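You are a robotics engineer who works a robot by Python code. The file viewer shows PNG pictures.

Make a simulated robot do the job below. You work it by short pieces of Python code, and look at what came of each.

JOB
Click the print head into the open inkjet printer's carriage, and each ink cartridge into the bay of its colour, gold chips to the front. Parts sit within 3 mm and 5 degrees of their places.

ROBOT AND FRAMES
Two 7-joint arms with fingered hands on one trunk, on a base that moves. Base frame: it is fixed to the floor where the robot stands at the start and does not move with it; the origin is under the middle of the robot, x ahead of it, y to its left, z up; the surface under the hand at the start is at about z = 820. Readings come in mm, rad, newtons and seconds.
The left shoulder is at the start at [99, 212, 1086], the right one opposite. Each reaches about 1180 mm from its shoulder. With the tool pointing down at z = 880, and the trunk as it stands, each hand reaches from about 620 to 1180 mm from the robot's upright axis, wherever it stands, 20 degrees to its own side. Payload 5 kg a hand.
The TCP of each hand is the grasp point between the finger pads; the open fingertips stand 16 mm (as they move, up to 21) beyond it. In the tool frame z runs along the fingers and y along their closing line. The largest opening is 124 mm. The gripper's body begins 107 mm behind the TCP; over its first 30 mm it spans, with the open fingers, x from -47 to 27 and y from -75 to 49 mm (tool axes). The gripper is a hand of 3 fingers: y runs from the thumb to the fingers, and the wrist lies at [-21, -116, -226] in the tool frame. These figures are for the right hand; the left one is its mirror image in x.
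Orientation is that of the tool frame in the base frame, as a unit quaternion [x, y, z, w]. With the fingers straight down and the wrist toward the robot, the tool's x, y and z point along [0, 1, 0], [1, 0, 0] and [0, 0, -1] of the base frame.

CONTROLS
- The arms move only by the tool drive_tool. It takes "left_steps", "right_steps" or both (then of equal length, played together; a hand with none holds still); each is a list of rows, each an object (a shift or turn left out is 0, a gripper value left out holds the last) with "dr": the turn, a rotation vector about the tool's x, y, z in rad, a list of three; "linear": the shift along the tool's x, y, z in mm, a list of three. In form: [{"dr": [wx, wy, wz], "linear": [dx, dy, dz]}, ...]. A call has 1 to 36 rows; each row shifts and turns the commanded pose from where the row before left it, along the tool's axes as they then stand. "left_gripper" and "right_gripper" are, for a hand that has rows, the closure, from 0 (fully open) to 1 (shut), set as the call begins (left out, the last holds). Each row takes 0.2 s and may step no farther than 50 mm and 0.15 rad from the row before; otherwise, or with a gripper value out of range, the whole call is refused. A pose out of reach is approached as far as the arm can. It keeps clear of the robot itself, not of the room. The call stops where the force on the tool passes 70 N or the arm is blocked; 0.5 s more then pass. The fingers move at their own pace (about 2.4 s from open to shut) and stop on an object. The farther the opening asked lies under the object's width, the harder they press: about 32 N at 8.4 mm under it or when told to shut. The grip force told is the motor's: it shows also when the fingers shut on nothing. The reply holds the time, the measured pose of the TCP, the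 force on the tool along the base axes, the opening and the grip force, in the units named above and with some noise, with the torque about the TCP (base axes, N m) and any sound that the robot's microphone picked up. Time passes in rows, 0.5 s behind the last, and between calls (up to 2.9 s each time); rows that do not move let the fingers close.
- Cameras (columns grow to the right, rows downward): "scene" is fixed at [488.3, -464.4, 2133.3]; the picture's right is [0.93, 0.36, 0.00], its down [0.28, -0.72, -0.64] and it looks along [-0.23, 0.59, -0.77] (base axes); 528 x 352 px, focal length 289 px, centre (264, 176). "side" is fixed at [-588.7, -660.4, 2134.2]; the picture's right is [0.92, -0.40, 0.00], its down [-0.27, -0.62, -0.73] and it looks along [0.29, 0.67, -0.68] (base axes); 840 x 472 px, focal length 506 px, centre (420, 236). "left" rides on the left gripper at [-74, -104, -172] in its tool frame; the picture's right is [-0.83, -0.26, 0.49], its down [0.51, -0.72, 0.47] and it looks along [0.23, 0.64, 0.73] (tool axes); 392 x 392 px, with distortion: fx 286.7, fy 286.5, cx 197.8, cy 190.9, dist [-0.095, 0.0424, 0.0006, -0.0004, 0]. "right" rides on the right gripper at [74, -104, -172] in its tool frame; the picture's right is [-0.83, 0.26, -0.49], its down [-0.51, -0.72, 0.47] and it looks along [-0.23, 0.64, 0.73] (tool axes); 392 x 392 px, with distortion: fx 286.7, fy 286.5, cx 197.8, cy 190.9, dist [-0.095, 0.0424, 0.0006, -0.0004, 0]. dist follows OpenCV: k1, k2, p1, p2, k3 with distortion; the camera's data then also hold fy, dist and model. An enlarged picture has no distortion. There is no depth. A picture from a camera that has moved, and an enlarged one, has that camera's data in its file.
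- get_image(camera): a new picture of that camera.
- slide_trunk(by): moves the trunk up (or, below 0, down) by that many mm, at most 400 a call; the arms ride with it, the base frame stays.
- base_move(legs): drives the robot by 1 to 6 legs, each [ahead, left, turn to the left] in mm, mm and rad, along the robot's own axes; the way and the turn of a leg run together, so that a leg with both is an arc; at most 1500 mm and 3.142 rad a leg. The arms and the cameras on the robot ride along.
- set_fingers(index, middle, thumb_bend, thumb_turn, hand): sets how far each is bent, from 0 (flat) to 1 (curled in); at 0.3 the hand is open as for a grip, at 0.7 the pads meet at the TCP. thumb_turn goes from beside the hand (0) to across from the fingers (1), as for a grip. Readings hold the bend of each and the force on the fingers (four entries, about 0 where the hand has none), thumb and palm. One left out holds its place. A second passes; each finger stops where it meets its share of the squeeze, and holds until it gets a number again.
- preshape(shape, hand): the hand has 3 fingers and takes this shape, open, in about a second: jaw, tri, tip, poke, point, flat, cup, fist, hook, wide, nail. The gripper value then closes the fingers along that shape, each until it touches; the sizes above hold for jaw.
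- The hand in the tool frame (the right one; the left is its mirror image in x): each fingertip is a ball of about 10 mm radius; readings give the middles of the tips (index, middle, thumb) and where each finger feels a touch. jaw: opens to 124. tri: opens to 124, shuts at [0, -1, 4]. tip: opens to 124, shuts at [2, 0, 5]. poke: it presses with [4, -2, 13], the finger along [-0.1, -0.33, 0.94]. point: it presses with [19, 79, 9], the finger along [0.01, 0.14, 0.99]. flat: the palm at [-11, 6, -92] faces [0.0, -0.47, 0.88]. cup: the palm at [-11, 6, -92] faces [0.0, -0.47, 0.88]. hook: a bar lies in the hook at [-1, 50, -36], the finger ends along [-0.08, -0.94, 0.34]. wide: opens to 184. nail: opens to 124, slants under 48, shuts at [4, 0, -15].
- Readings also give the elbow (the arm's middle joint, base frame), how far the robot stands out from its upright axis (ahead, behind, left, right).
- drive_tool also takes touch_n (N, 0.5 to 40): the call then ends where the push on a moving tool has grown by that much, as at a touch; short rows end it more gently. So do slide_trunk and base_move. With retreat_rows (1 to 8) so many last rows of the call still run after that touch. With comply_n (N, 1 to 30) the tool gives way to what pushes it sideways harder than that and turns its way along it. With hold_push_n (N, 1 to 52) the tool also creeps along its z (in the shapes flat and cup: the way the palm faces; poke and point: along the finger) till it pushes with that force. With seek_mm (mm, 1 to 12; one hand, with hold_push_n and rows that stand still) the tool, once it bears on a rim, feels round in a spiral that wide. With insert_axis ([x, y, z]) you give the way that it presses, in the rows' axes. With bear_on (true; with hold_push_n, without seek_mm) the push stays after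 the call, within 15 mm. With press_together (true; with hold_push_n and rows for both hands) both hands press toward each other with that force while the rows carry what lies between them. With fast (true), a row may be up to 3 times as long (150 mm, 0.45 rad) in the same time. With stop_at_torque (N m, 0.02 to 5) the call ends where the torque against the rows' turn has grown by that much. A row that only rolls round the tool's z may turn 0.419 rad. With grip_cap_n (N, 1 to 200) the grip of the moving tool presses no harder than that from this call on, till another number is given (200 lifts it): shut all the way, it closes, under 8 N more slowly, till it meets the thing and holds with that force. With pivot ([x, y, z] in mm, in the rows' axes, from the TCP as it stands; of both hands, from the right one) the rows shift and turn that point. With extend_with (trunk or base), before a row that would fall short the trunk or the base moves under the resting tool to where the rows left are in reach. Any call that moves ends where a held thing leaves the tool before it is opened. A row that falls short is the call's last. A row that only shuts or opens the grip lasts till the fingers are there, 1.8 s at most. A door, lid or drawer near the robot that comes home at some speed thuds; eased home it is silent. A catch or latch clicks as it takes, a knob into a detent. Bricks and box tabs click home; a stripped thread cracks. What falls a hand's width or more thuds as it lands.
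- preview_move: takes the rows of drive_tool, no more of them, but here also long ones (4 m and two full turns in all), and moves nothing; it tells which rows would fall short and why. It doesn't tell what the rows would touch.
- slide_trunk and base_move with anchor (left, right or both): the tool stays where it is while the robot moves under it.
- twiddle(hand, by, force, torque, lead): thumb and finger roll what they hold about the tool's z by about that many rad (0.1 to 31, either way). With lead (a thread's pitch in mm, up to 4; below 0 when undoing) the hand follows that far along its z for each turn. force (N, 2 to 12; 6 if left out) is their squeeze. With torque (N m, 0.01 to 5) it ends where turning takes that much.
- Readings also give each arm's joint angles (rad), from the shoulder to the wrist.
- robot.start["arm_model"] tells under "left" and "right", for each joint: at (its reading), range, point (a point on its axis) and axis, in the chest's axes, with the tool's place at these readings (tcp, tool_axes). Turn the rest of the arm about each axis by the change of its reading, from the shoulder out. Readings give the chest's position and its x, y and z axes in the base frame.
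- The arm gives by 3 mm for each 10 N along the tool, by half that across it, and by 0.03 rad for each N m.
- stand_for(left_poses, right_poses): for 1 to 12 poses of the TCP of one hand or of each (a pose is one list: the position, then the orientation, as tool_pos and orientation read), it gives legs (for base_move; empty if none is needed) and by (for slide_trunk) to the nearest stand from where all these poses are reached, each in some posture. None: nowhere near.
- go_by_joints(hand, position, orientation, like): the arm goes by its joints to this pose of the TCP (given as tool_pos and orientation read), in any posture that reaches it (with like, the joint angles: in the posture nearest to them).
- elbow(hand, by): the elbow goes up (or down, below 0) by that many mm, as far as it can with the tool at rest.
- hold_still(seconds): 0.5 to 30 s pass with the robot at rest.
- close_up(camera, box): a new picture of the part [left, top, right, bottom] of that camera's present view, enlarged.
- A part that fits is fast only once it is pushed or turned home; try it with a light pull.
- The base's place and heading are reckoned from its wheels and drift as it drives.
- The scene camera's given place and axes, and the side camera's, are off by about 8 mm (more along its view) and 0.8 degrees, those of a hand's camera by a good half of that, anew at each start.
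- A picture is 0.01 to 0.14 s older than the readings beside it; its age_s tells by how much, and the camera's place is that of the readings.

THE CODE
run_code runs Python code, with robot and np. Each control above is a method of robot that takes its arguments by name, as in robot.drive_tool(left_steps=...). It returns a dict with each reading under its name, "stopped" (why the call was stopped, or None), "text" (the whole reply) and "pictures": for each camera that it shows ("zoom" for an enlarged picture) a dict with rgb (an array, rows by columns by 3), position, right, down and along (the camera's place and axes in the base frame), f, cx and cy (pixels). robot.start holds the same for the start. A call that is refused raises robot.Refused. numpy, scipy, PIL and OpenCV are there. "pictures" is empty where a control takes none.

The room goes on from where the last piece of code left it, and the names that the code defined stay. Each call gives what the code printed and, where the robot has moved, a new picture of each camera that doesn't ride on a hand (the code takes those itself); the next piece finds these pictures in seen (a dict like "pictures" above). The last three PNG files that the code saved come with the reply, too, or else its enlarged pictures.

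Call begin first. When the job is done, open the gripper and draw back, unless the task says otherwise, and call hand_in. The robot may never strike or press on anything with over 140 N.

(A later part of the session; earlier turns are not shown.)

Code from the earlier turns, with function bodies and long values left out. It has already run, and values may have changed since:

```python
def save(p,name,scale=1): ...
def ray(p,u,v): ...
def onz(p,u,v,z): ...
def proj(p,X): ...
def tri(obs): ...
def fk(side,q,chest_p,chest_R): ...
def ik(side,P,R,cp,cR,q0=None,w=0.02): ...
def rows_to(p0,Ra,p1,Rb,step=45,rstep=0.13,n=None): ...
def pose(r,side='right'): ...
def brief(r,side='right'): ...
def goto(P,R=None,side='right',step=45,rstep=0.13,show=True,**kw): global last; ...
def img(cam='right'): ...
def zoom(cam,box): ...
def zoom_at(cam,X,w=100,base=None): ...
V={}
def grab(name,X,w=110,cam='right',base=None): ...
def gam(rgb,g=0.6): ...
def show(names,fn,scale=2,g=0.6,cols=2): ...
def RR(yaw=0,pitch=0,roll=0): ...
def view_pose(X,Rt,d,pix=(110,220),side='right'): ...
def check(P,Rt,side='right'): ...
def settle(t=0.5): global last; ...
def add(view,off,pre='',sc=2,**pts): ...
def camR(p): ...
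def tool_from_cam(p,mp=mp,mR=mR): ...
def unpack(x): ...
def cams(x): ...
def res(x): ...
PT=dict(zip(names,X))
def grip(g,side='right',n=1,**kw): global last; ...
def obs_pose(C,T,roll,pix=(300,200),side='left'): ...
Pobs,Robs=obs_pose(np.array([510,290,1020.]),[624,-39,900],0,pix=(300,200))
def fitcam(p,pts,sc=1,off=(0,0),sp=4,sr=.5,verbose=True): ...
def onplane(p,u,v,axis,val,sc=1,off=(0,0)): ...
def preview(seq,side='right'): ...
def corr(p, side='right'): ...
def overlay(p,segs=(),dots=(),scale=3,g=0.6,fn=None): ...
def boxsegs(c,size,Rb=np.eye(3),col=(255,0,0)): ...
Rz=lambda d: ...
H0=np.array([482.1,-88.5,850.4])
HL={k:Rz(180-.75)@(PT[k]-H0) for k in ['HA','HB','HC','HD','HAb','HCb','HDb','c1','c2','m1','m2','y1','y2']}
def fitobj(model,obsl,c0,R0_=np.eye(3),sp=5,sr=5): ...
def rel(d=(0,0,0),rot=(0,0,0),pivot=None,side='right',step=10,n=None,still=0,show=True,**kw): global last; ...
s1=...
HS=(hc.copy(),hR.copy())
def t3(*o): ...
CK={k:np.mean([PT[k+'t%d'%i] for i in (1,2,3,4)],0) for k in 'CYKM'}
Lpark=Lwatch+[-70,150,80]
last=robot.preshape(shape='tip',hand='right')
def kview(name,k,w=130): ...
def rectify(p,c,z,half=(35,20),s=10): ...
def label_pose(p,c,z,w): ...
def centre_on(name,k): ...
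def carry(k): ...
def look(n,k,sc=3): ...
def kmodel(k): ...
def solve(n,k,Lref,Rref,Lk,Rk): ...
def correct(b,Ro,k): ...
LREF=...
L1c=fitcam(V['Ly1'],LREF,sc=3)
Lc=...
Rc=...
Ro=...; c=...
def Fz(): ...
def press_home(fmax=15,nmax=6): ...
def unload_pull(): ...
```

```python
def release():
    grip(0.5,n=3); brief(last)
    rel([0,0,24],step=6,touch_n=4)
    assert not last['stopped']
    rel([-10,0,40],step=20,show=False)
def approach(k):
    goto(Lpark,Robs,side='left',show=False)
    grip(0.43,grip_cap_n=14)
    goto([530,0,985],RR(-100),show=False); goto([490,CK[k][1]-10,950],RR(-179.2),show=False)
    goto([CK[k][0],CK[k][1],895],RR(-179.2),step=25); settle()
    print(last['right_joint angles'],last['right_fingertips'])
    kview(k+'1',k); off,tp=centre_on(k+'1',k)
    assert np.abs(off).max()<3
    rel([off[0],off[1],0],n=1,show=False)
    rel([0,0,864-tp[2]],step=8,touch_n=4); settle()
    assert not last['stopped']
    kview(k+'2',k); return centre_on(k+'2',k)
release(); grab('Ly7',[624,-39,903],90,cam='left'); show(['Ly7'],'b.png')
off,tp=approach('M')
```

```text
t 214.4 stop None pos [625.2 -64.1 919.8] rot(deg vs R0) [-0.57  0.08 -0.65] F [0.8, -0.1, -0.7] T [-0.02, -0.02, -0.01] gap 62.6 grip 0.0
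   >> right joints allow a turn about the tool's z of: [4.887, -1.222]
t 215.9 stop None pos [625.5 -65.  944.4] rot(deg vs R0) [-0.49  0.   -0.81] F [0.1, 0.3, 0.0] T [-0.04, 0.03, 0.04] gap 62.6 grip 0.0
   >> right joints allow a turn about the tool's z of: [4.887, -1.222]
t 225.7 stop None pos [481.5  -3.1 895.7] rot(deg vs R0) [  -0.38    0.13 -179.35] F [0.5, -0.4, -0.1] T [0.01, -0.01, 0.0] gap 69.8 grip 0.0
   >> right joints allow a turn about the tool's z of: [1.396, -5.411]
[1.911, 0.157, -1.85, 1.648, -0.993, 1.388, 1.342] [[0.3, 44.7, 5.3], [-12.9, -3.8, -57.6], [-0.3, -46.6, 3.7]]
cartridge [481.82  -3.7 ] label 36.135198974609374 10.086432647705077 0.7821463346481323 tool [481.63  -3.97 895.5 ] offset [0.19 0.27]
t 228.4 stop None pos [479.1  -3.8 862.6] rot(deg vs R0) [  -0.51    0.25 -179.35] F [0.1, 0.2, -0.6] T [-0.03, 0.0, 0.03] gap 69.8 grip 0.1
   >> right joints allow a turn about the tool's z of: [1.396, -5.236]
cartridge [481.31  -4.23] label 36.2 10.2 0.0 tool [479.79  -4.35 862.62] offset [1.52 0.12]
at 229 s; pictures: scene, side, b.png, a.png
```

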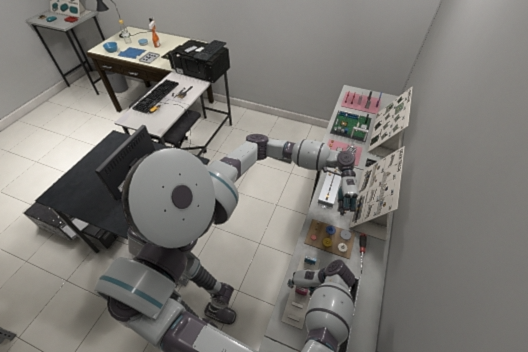

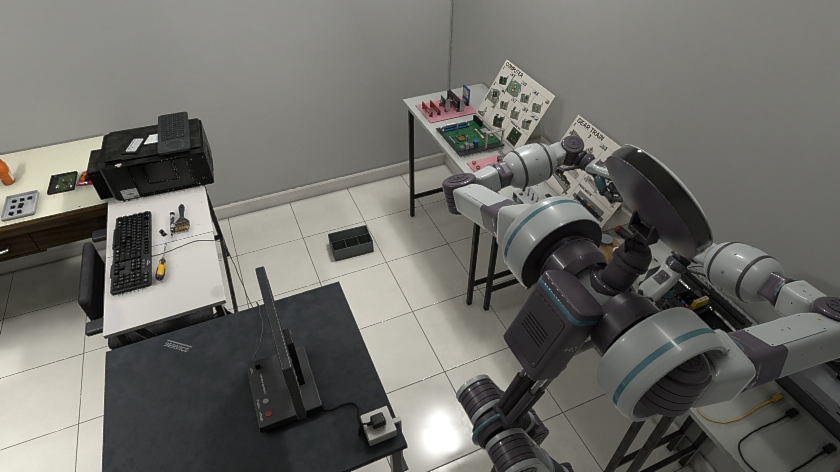

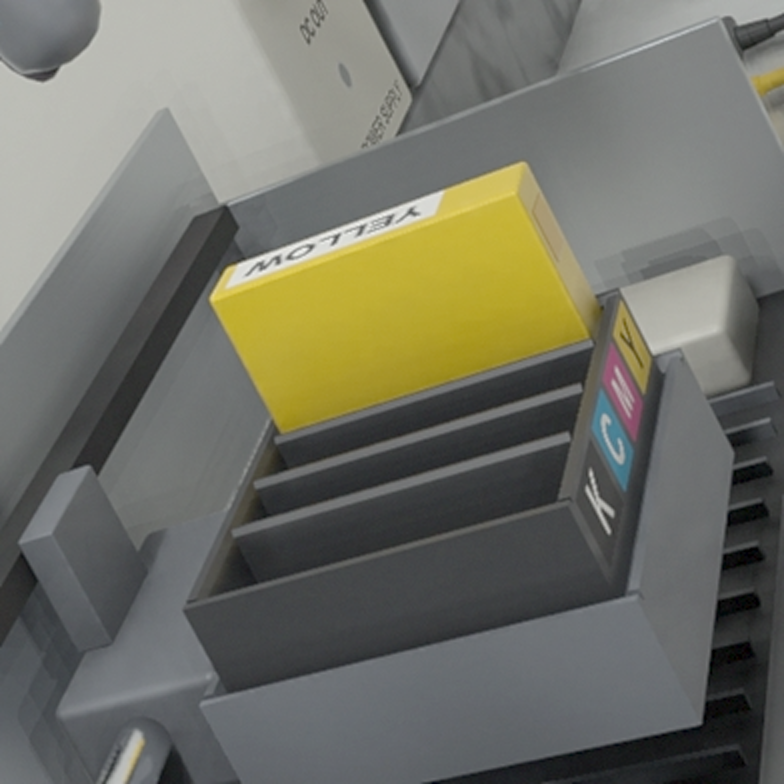

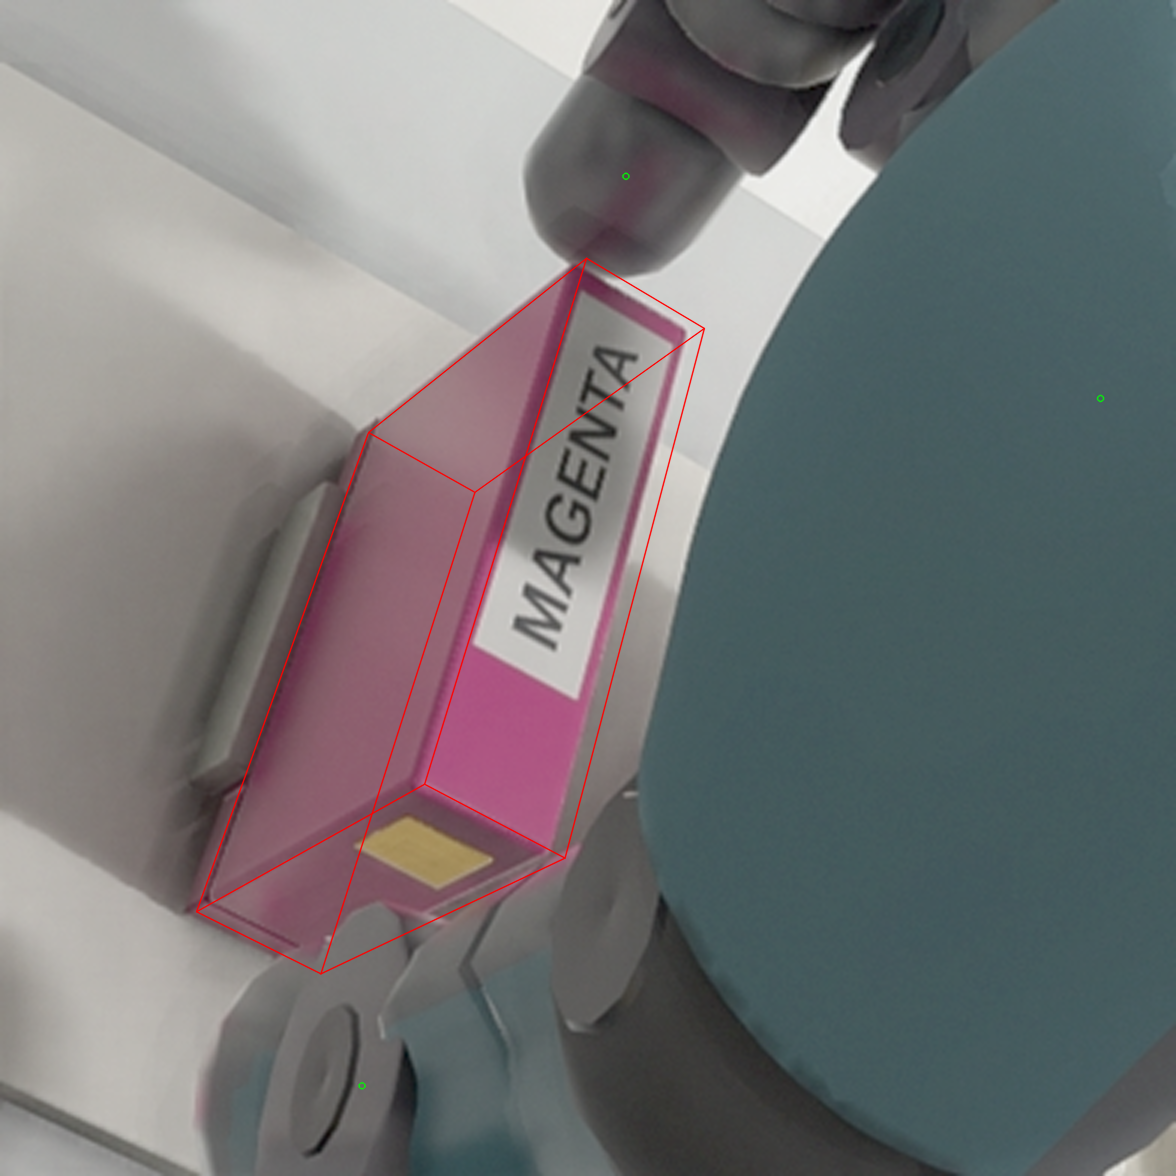

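```python
def pick(k,off):
    rel([off[0]*0.5,off[1]*0.7,0.8],n=1,show=False)
    grip(0.72,n=6,grip_cap_n=14); brief(last); print(last['right_fingertips'],last['right_finger forces'])
    assert 42<last['right_finger_gap']<52
    rel([0,0,16],step=4,show=False); rel([0,0,70],step=18)
    assert not last['stopped'] and last['right_finger forces'][0]>8
pick('M',off); carry('M'); look('m1','M')
```

```text
t 231.5 stop None pos [480.4  -3.4 863.7] rot(deg vs R0) [  -0.25    0.25 -179.35] F [-1.0, 1.0, 0.0] T [-0.01, 0.01, 0.0] gap 45.4 grip 14.2
   >> right joints allow a turn about the tool's z of: [1.396, -5.236]
[[-1.0, 33.0, 5.0], [-12.7, -3.0, -69.3], [0.5, -33.3, 3.6]] [12.9, 0.0, 0.0, 0.0, 12.9, 0.0]
t 233.9 stop None pos [481.6  -3.1 950.2] rot(deg vs R0) [  -0.25    0.25 -179.35] F [0.0, 0.5, -0.5] T [-0.02, -0.03, -0.02] gap 45.4 grip 13.9
   >> right joints allow a turn about the tool's z of: [1.396, -5.585]
t 236.7 stop None pos [518.7  10.6 983.4] rot(deg vs R0) [  -0.28   -0.09 -109.81] F [-0.1, 0.3, 0.7] T [-0.01, -0.01, -0.01] gap 45.4 grip 14.0
   >> right joints allow a turn about the tool's z of: [3.142, -3.316]
t 240.8 stop None pos [602.3 -50.5 986.5] rot(deg vs R0) [-0.32 -0.16 -0.16] F [0.2, 0.2, -0.7] T [-0.04, 0.01, -0.01] gap 45.4 grip 13.7
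   >> right joints allow a turn about the tool's z of: [5.061, -1.047]
t 242.3 stop None pos [639.5 150.9 974.4] rot(deg vs R0) [-26.9  -33.89 -62.88] F [0.0, -0.4, 0.2] T [-0.05, 0.02, 0.0] gap 0.0 grip 0.1
   >> left joints allow a turn about the tool's z of: [2.269, -0.698]
t 244.5 stop None pos [622.5 -49.5 945.9] rot(deg vs R0) [ 0.08 -0.08 -0.32] F [0.1, 0.4, -1.3] T [-0.01, 0.02, 0.02] gap 45.4 grip 14.1
   >> right joints allow a turn about the tool's z of: [5.061, -1.222]
[2.231, 0.262, -2.1, 2.035, -2.22, 1.237, -1.147] [[-0.4, 31.7, 4.9], [-12.8, -1.9, -70.8], [0.5, -33.3, 3.6]] [12.8, 0.1, 0.1, 0.0, 12.7, 0.1]
at 245 s; pictures: scene, side, a.png, b.png
```

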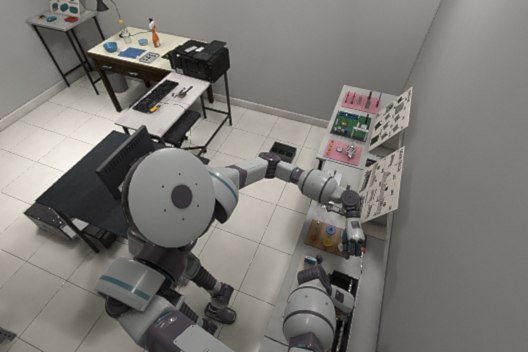

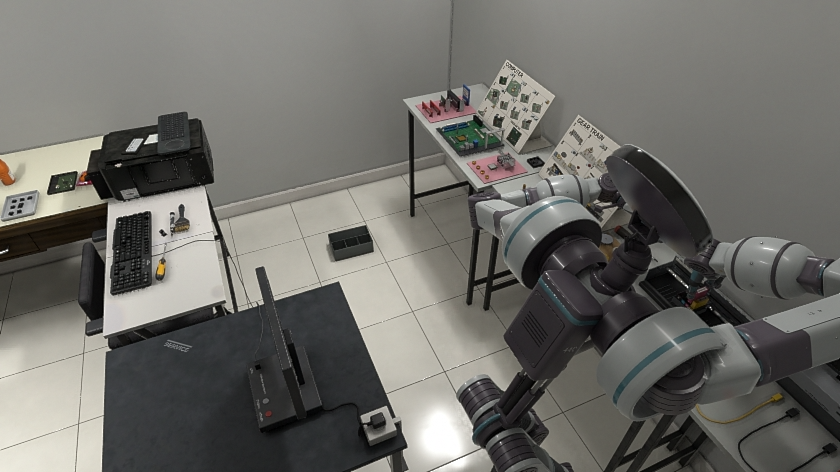

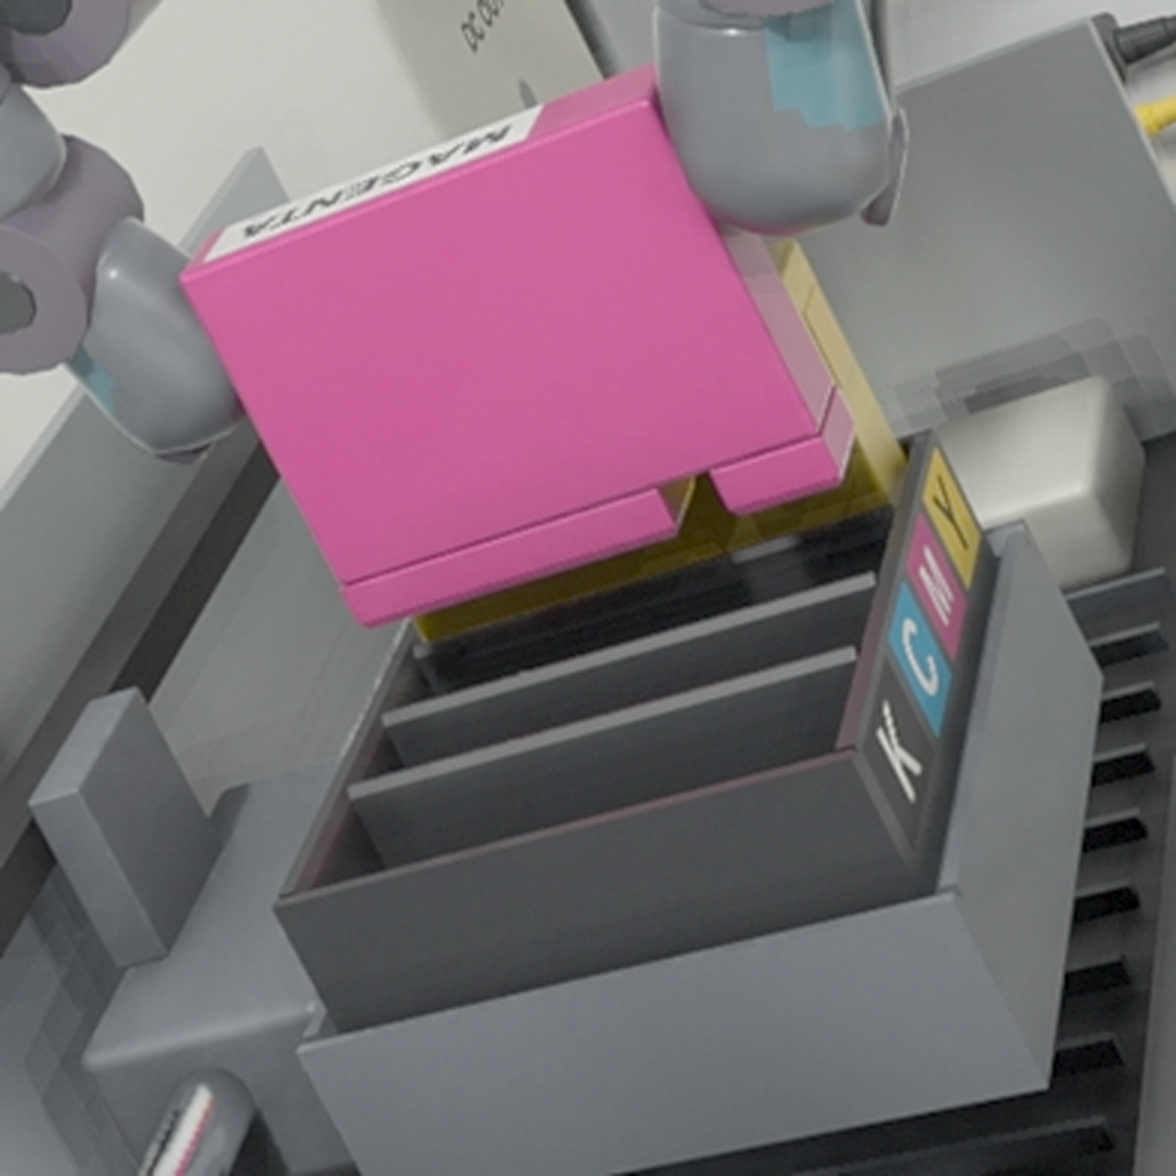

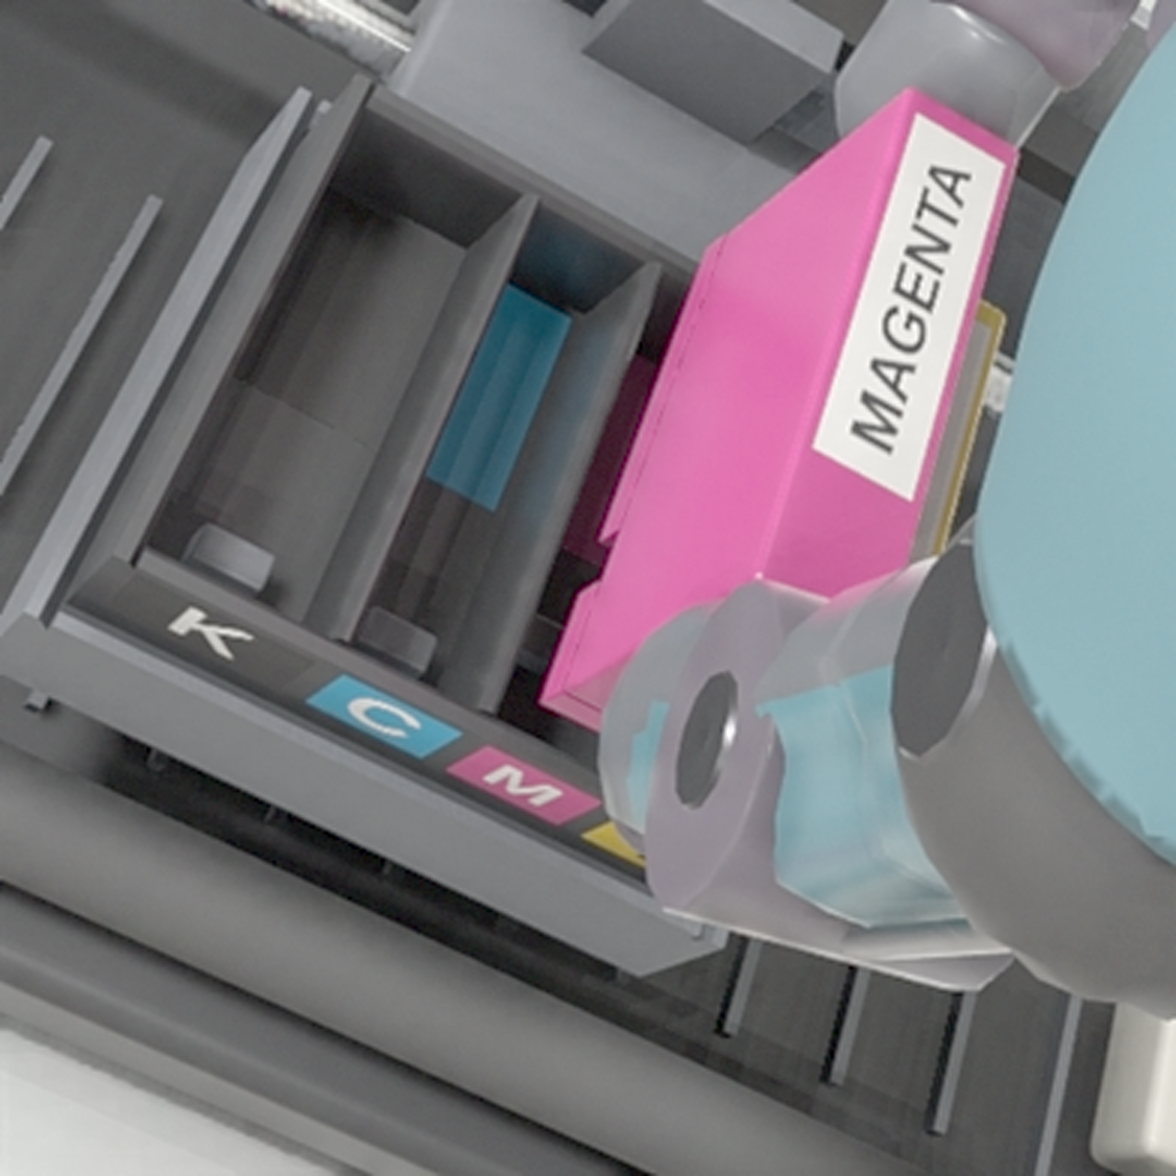

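```python
Lcar=dict(rK=(297,1049),rI=(954,896),rJ=(1022,520),oG=(1047,1088),oH=(1104,677),tW=(164,957),tV=(222,845),tT=(28,802))
Rcar=dict(rK=(301,85),rI=(24,613),tV=(745,145),tW=(582,49),oH=(641,977))
Lh=dict(HD=(273,907),HB=(854,753),HA=(933,432))
Rh=dict(HD=(360,73),c1=(496,512),Cta=(344,674),Ctb=(463,735),Cbb=(421,760),Cba=(305,700),Mta=(488,744),Mtb=(601,803),Mbb=(558,827),Mba=(445,772),HB=(109,558))
for k in list(PT):
    if k.startswith('s') and k[1:] not in HL: HL[k[1:]]=HS[1].T@(PT[k]-HS[0])
Lc=fitcam(V['Lm1'],Lcar,sc=3); Rc=fitcam(corr(V['Rm1']),Rcar,sc=3,sp=1.2,sr=.2)
hc,hR=fitobj(HL,[(Lc,Lh,3,(0,0)),(Rc,Rh,3,(0,0))],HS[0],HS[1],sp=1,sr=.5)
print('old',HS[0])
HS=(hc.copy(),hR.copy())
for k in HL: PT['s'+k]=hc+hR@HL[k]
BAY={k:(HS[0]+HS[1]@np.array([0,y,10]))[:2] for k,y in dict(K=23.6,C=4.8,M=-11.0,Y=-26.8).items()}; print(BAY)
S_=lambda d:{'s'+k:v for k,v in d.items()}
b,Ro,Lc,Rc=solve('m1','M',{**Lcar,**S_(Lh)},{**Rcar,**S_(Rh)},
 dict(bBL=(364,629),bFL=(838,483),bFR=(855,422),tBL=(183,277),lBL=(203,263),lFL=(526,141),lFR=(544,103),lBR=(220,231)),
 dict(bFL=(540,704),bBL=(707,248),tBL=(910,87),tBR=(1020,150),lBL=(917,112),lBR=(1005,163),lFL=(813,449),lFR=(912,502)))
assert np.abs(BAY['M']-b[:2]).max()<3
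correct(b,Ro,'M'); rel([0,0,899.6-b[2]],step=2,touch_n=3); settle(); look('m2','M')
```

```text
fitcam d [-0.19  4.63  0.81] [-0.51 -0.02 -0.08] rms px 0.82
fitcam d [ 0.27 -0.3  -0.58] [-0.06 -0.   -0.02] rms px 0.31
obj centre [624.16 -38.77 884.18] rot deg [-0.01 -0.06 -0.34] rms 0.71 sd [0.12 0.13 0.24] [0.25 0.31 0.16]
old [624.16 -38.61 884.54]
{'K': array([624.29, -15.17]), 'C': array([624.18, -33.97]), 'M': array([624.08, -49.77]), 'Y': array([623.99, -65.57])}
fitcam d [-0.33  4.74  0.5 ] [-0.53 -0.1  -0.11] rms px 0.77
fitcam d [ 0.46 -0.41 -0.95] [-0.06  0.   -0.  ] rms px 0.57
obj centre [623.16 -49.61 929.04] rot deg [ 0.13  0.13 -0.24] rms 1.02 sd [0.11 0.12 0.14] [0.26 0.19 0.23]
bottom centre [623.11 -49.56 907.74] error to bay [-0.98  0.21] tcp [622.4 -49.6 946.1]
correct [ 0.98 -0.21] [-0.14 -0.2  -0.1 ]
t 246.8 stop None pos [624.3 -48.9 938.2] rot(deg vs R0) [ 0.08 -0.08 -0.32] F [0.2, 0.2, -0.5] T [0.0, -0.02, 0.01] gap 45.4 grip 13.6
   >> right joints allow a turn about the tool's z of: [5.061, -1.222]
at 247 s; pictures: scene, side, a.png, b.png
```

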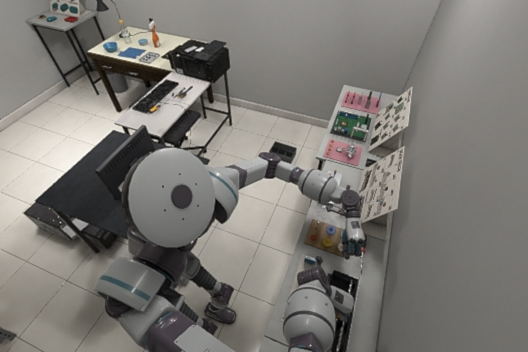

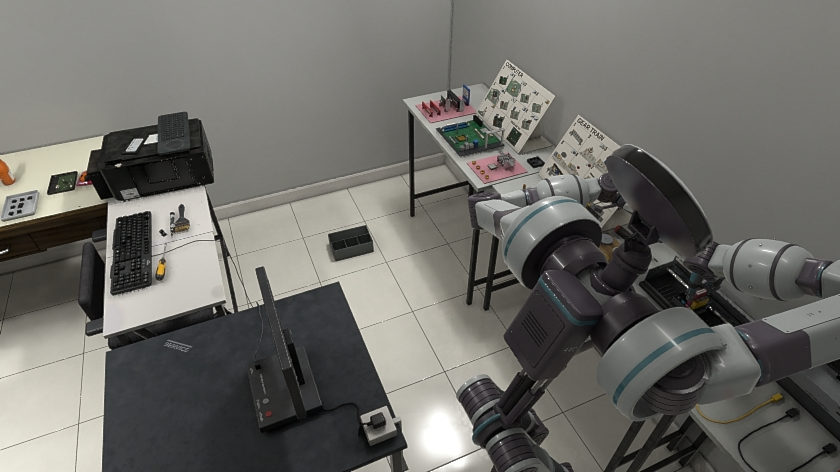

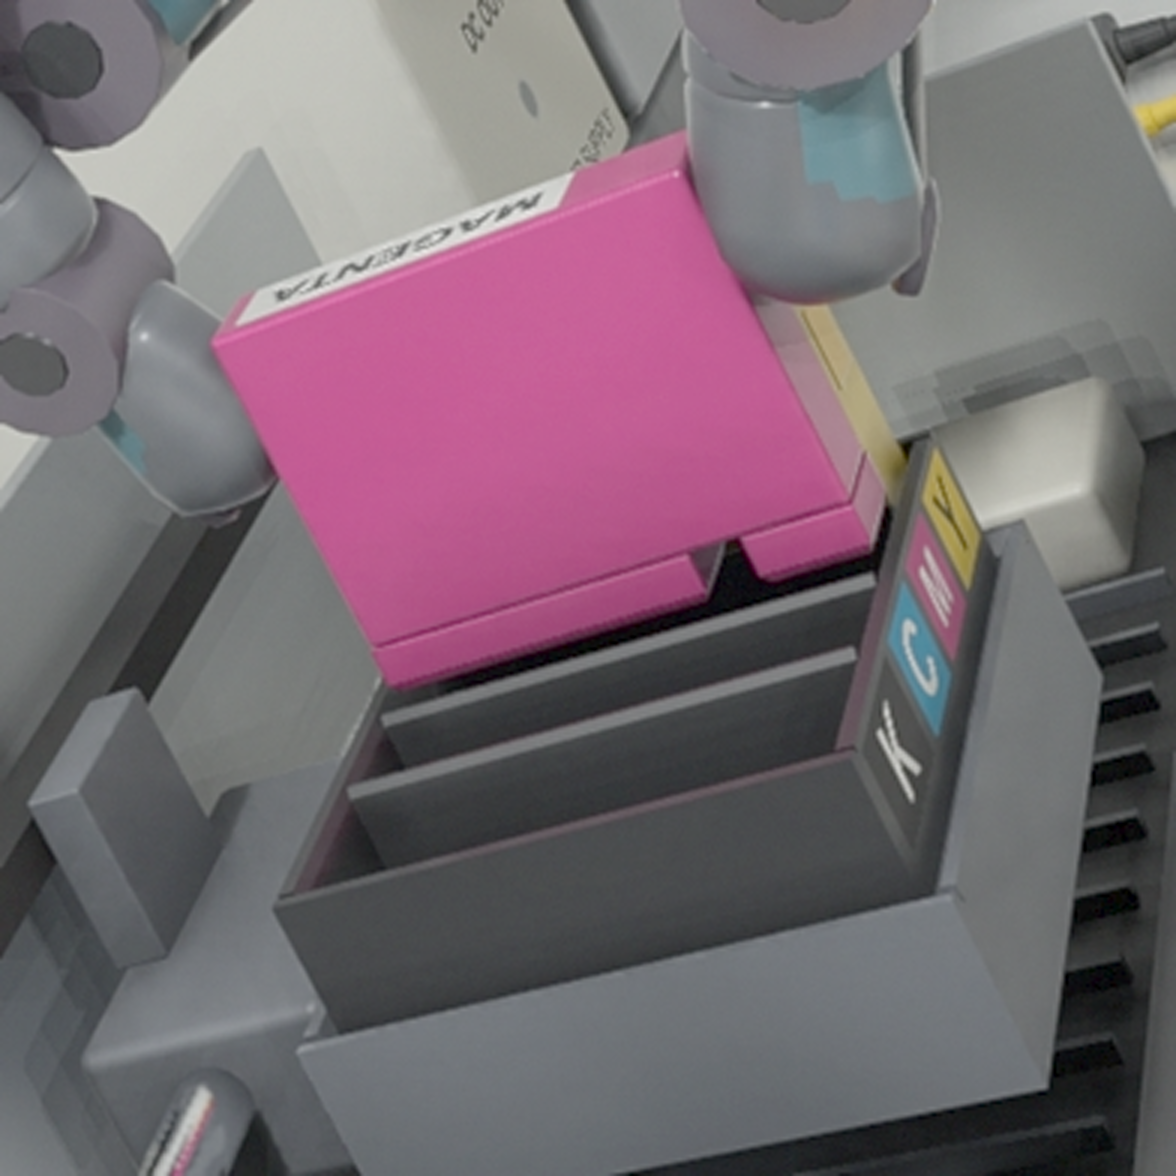

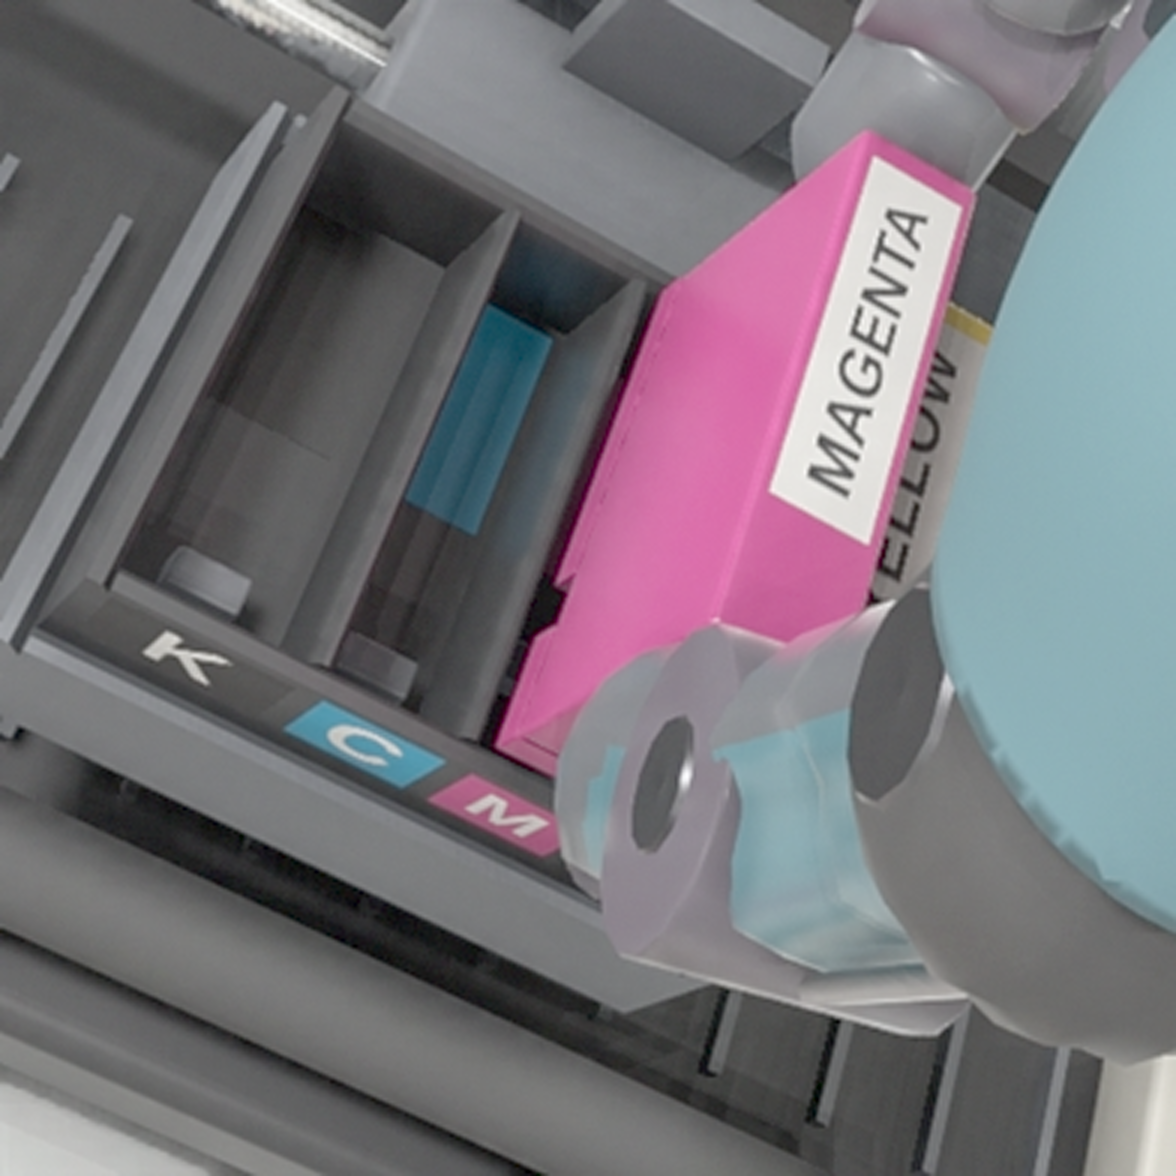

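```python
b,Ro,Lc,Rc=solve('m2','M',{**Lcar,**S_(Lh)},
 dict(sHD=(338,84),sc1=(474,536),sCta=(323,700),sCtb=(445,763),sCbb=(402,789),sCba=(283,728),sMta=(471,772),sMbb=(543,858),sMba=(427,799),rK=(277,99),tV=(731,163),tW=(563,66),oH=(626,1013)),
 dict(bBL=(396,690),bFL=(869,550),bFR=(886,489),tBL=(215,341),lBL=(235,327),lFL=(558,209),lFR=(576,171),lBR=(252,295)),
 dict(bFL=(495,746),bBL=(662,290),tBL=(866,129),tBR=(976,192),lBL=(873,155),lBR=(961,206),lFL=(769,492),lFR=(868,545)))
def heard(): return [l for l in last['text'].split('\n') if 'heard' in l]
def insert(k,b):
    d=BAY[k]+[0.4,0]-b[:2]
    assert np.abs(d).max()<1.5
    rel([d[0],d[1],0],n=1,show=False)
    rel([0,0,892-b[2]],step=1,touch_n=6,still=2)
    if last['stopped'] and pose(last)[0][2]>933: print('stopped at the rim'); return False
    grip(0.72,n=2,grip_cap_n=20); snapped=False
    for i in range(12):
        rel([0,0,-2],step=0.5,touch_n=13,still=2,show=False); print('  in',last['right_tool_pos'],last['right_ft_force'],last['stopped'],heard())
        if heard(): snapped=True; break
        if last['stopped'] or Fz()>14: break
    return snapped
ok=insert('M',b); print(ok)
grab('Lm3',[624,-39,903],90,cam='left'); grab('Rm3',[615,-42,900],135); show(['Lm3','Rm3'],'a.png')
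```

```text
fitcam d [-0.33  4.74  0.5 ] [-0.53 -0.1  -0.11] rms px 0.77
fitcam d [ 0.25 -1.01 -0.25] [-0.08  0.    0.09] rms px 0.46
obj centre [623.48 -49.75 921.23] rot deg [ 0.28  0.14 -0.13] rms 0.97 sd [0.11 0.12 0.14] [0.25 0.19 0.22]
bottom centre [623.43 -49.64 899.93] error to bay [-0.66  0.13] tcp [624.2 -48.8 938. ]
t 250.0 stop None pos [625.2 -51.  930.6] rot(deg vs R0) [ 0.08 -0.08 -0.32] F [-0.7, 0.6, 2.4] T [0.04, 0.0, -0.01] gap 45.3 grip 13.8
   >> right joints allow a turn about the tool's z of: [4.712, -1.222]
  in [624.3, -50.5, 928.9] [0.8, -0.3, 2.2] None []
  in [625.7, -49.8, 926.0] [1.0, -0.6, 2.0] None []
  in [624.9, -49.4, 924.6] [0.0, 0.4, 3.9] None []
  in [625.0, -49.7, 922.7] [-0.2, -0.2, 6.6] None []
  in [625.1, -49.8, 922.3] [0.6, -0.2, 7.0] None []
  in [625.1, -49.7, 922.4] [0.0, -0.6, 9.2] None []
  in [626.7, -50.3, 919.0] [0.4, -0.3, 7.6] None ['heard: snap']
True
at 260 s; pictures: scene, side, a.png
```

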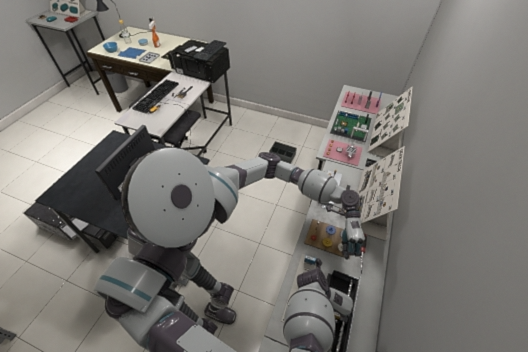

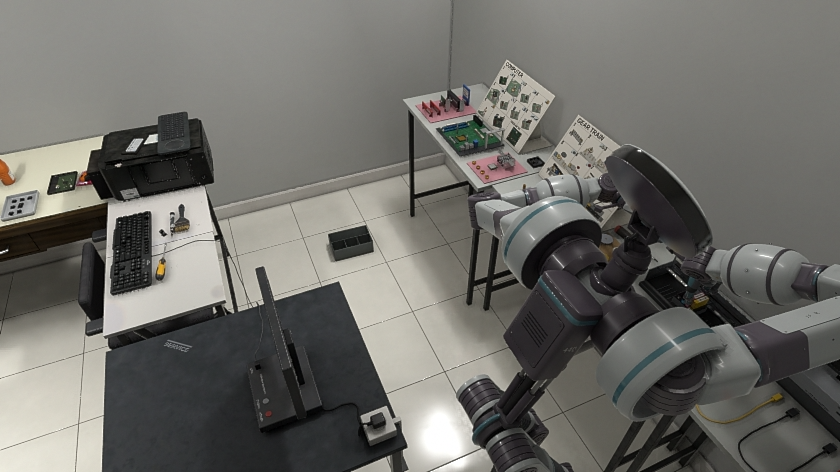

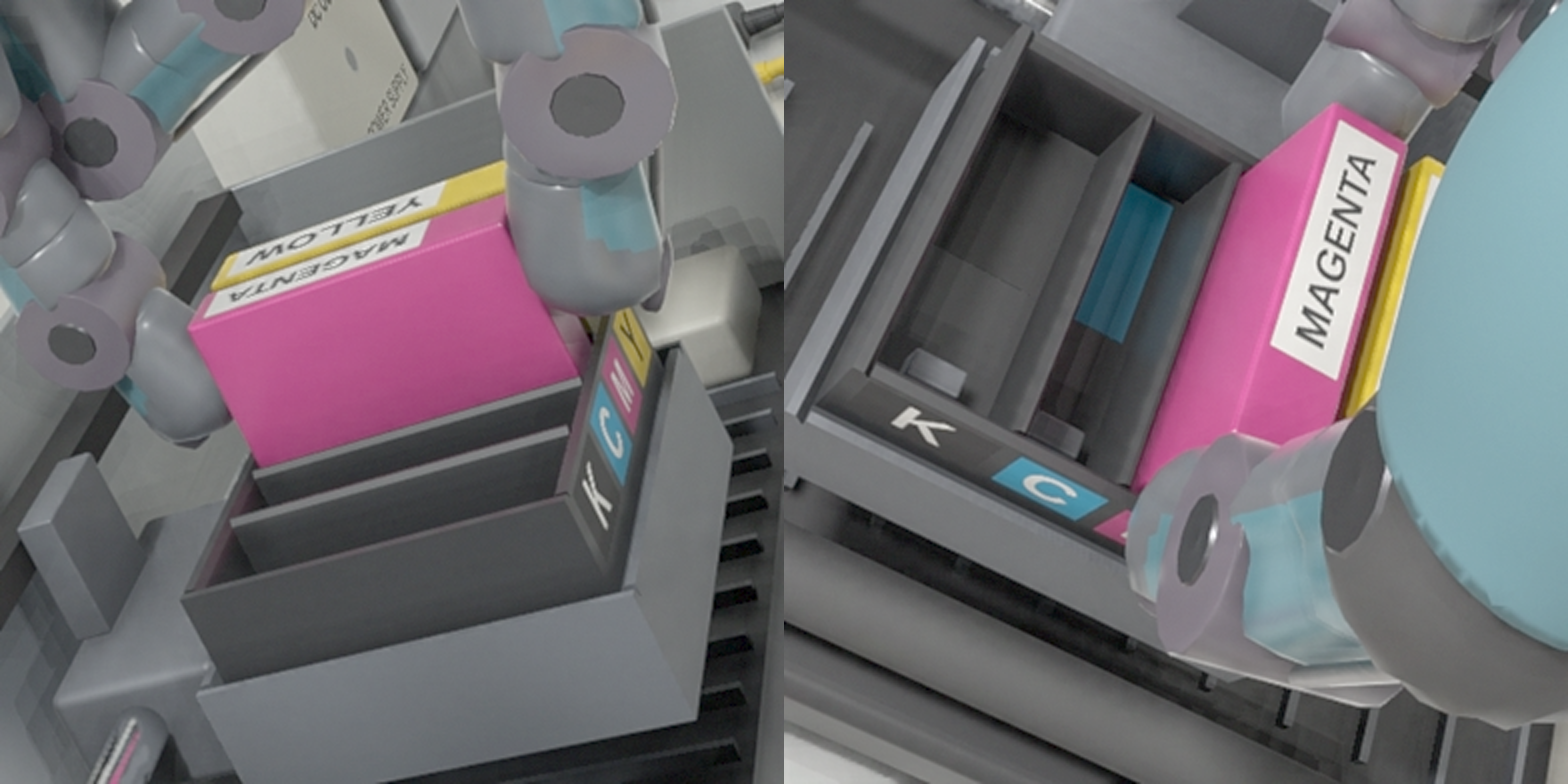

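```python
press_home(13); unload_pull(); release()
grab('Lm4',[624,-39,903],90,cam='left'); show(['Lm4'],'b.png')
off,tp=approach('C')
```

```text
press [626.7, -50.3, 918.9] [0.8, 0.5, 9.3] None []
  press [626.6, -50.2, 918.7] [-0.5, -1.3, 10.8] None []
  press [626.7, -50.5, 918.5] [-0.9, 0.9, 13.9] None []
  up [626.7, -50.4, 918.7] [0.3, -1.1, 8.2] []
  up [626.7, -50.4, 919.0] [0.4, -0.4, 5.1] []
  up [626.8, -50.6, 919.2] [0.7, -0.6, -0.1] []
  up [626.9, -50.7, 919.4] [-0.6, 1.5, -2.8] []
t 271.6 stop None pos [627.  -50.7 919.4] rot(deg vs R0) [ 0.   -0.16 -0.32] F [0.8, -1.3, 0.9] T [0.0, 0.01, 0.01] gap 62.0 grip 0.1
   >> right joints allow a turn about the tool's z of: [4.712, -1.222]
t 272.9 stop None pos [624.5 -50.  941.8] rot(deg vs R0) [-0.08 -0.08 -0.32] F [0.0, 0.6, 0.7] T [-0.01, -0.02, 0.0] gap 62.0 grip 0.1
   >> right joints allow a turn about the tool's z of: [5.061, -1.222]
t 282.9 stop None pos [479.9 147.8 894.9] rot(deg vs R0) [   0.38   -0.13 -179.19] F [0.5, 0.0, 1.6] T [-0.03, -0.02, 0.03] gap 69.1 grip 0.0
   >> right joints allow a turn about the tool's z of: [1.396, -5.76]
[1.74, -0.133, -1.653, 1.319, -1.143, 1.553, 1.417] [[0.9, 45.2, 3.6], [-12.8, -3.8, -58.0], [-0.2, -46.0, 3.2]]
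cartridge [478.78 146.64] label 36.03508605957031 10.043498992919922 0.7252243161201477 tool [479.56 147.38 894.31] offset [-0.78 -0.74]
t 285.6 stop None pos [478.4 146.6 863.4] rot(deg vs R0) [   0.25   -0.   -179.03] F [-0.3, 0.4, 0.2] T [0.01, -0.02, 0.01] gap 69.1 grip 0.0
   >> right joints allow a turn about the tool's z of: [1.396, -0.524]
cartridge [486.95 145.92] label 19.06956787109375 10.329759216308593 0.9391909241676331 tool [478.14 145.84 863.62] offset [8.81 0.08]
at 286 s; pictures: scene, side, b.png, a.png
```

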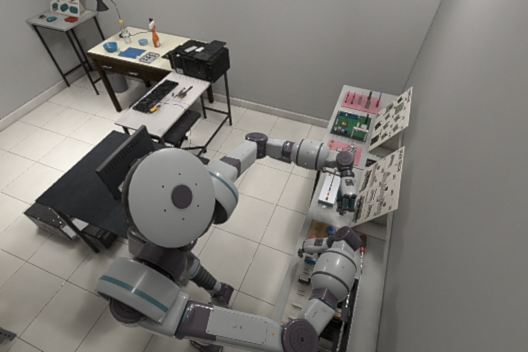

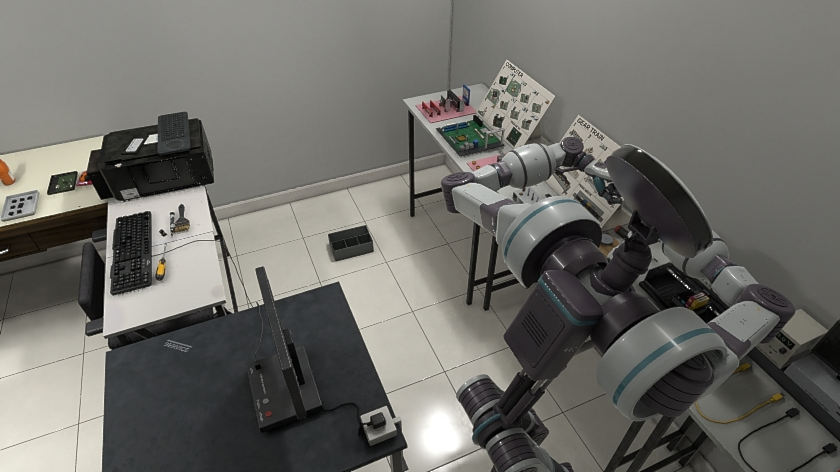

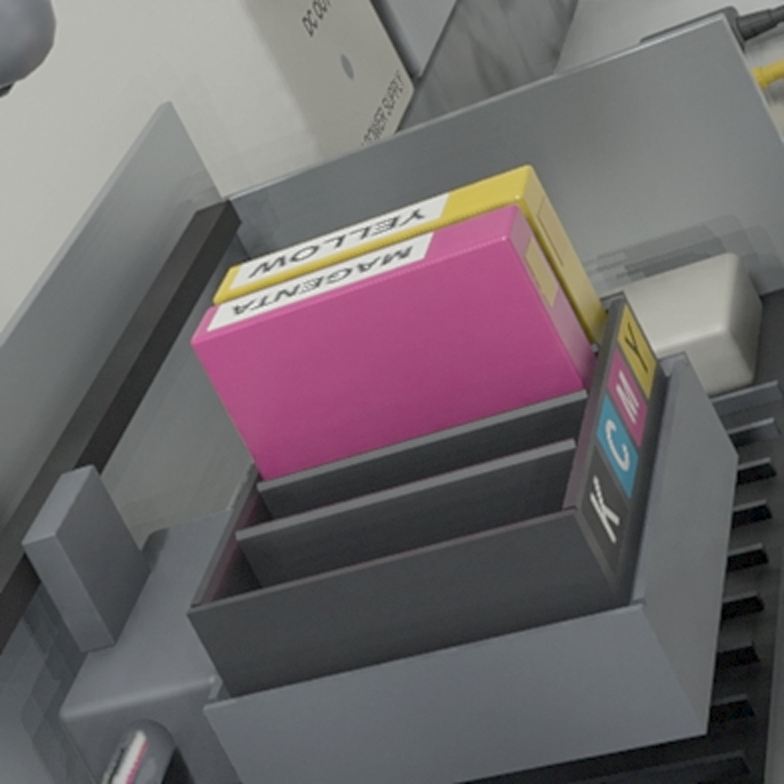

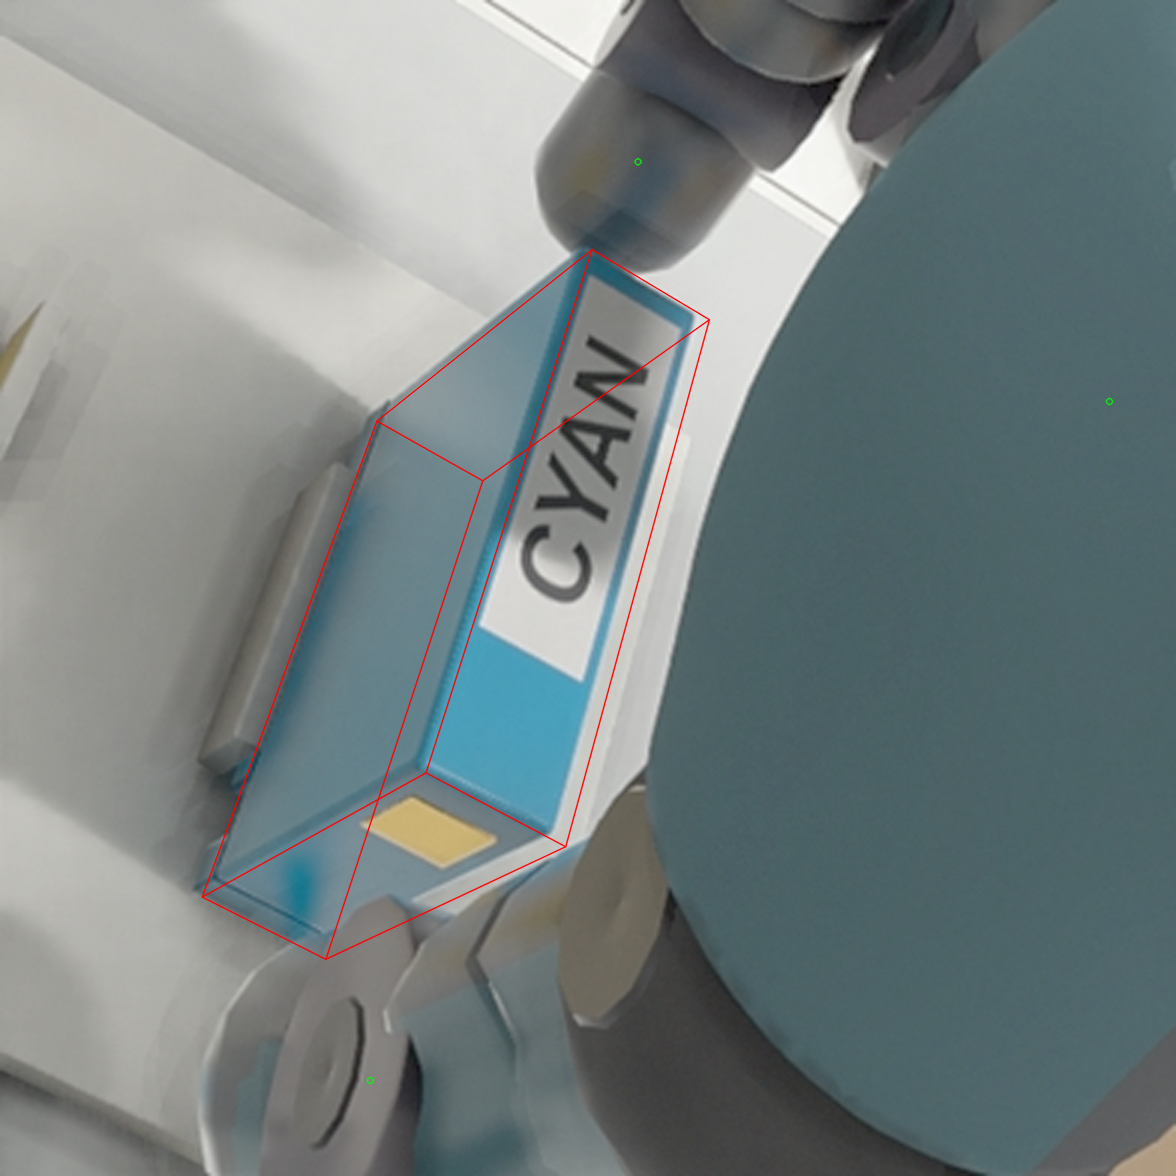

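```python
pick('C',[0.2,0.05])
goto([500,70,970],RR(-160),show=False)
carry('C'); look('c1','C')
```

```text
t 288.5 stop None pos [478.5 147.3 864.1] rot(deg vs R0) [   0.25   -0.   -179.19] F [-1.0, 0.5, -0.1] T [0.01, 0.03, 0.0] gap 44.6 grip 13.8
   >> right joints allow a turn about the tool's z of: [1.396, -0.524]
[[-0.1, 31.3, 5.2], [-13.1, -3.7, -70.1], [0.3, -33.8, 4.4]] [13.5, 0.1, 0.0, 0.0, 13.5, 0.0]
t 290.9 stop None pos [479.1 146.6 950.4] rot(deg vs R0) [   0.51    0.25 -179.11] F [0.0, 0.0, -0.6] T [0.0, 0.01, -0.01] gap 44.6 grip 13.9
   >> right joints allow a turn about the tool's z of: [1.396, -4.538]
t 294.1 stop None pos [519.7   9.2 984.7] rot(deg vs R0) [   0.19   -0.38 -110.04] F [0.2, -0.6, -0.5] T [0.0, -0.03, 0.01] gap 44.6 grip 14.3
   >> right joints allow a turn about the tool's z of: [2.618, -3.316]
t 298.2 stop None pos [600.4 -49.6 986.6] rot(deg vs R0) [ 0.    0.16 -0.65] F [0.4, -0.8, 0.5] T [0.0, -0.03, 0.01] gap 44.5 grip 13.5
   >> right joints allow a turn about the tool's z of: [5.061, -1.047]
t 299.6 stop None pos [642.8 151.  975.8] rot(deg vs R0) [-26.9  -34.24 -62.71] F [-0.3, -0.1, 0.5] T [-0.01, 0.01, -0.01] gap 0.0 grip 0.1
   >> left joints allow a turn about the tool's z of: [2.269, -0.698]
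t 301.6 stop stopped in row 4 (right hand): the force on the tool changed by as much as was asked; the commanded pose now lies on the row's line, as far along as the tool got pos [612.4 -40.1 963. ] rot(deg vs R0) [ 0.08  0.08 -0.16] F [0.0, 0.6, 1.6] T [0.03, 0.01, 0.0] gap 44.1 grip 14.0
   >> right joints allow a turn about the tool's z of: [5.061, -1.222]
   >> stopped in row 4 (right hand): the force on the tool changed by as much as was asked; the commanded pose now lies on the row's line, as far along as the tool got
[2.255, 0.251, -2.079, 2.054, -2.185, 1.253, -1.141] [[-0.1, 31.3, 5.2], [-13.5, -2.7, -71.7], [1.3, -34.2, 4.2]] [13.7, 0.0, 0.0, 0.0, 13.9, 0.0]
at 302 s; pictures: scene, side, a.png, b.png
```

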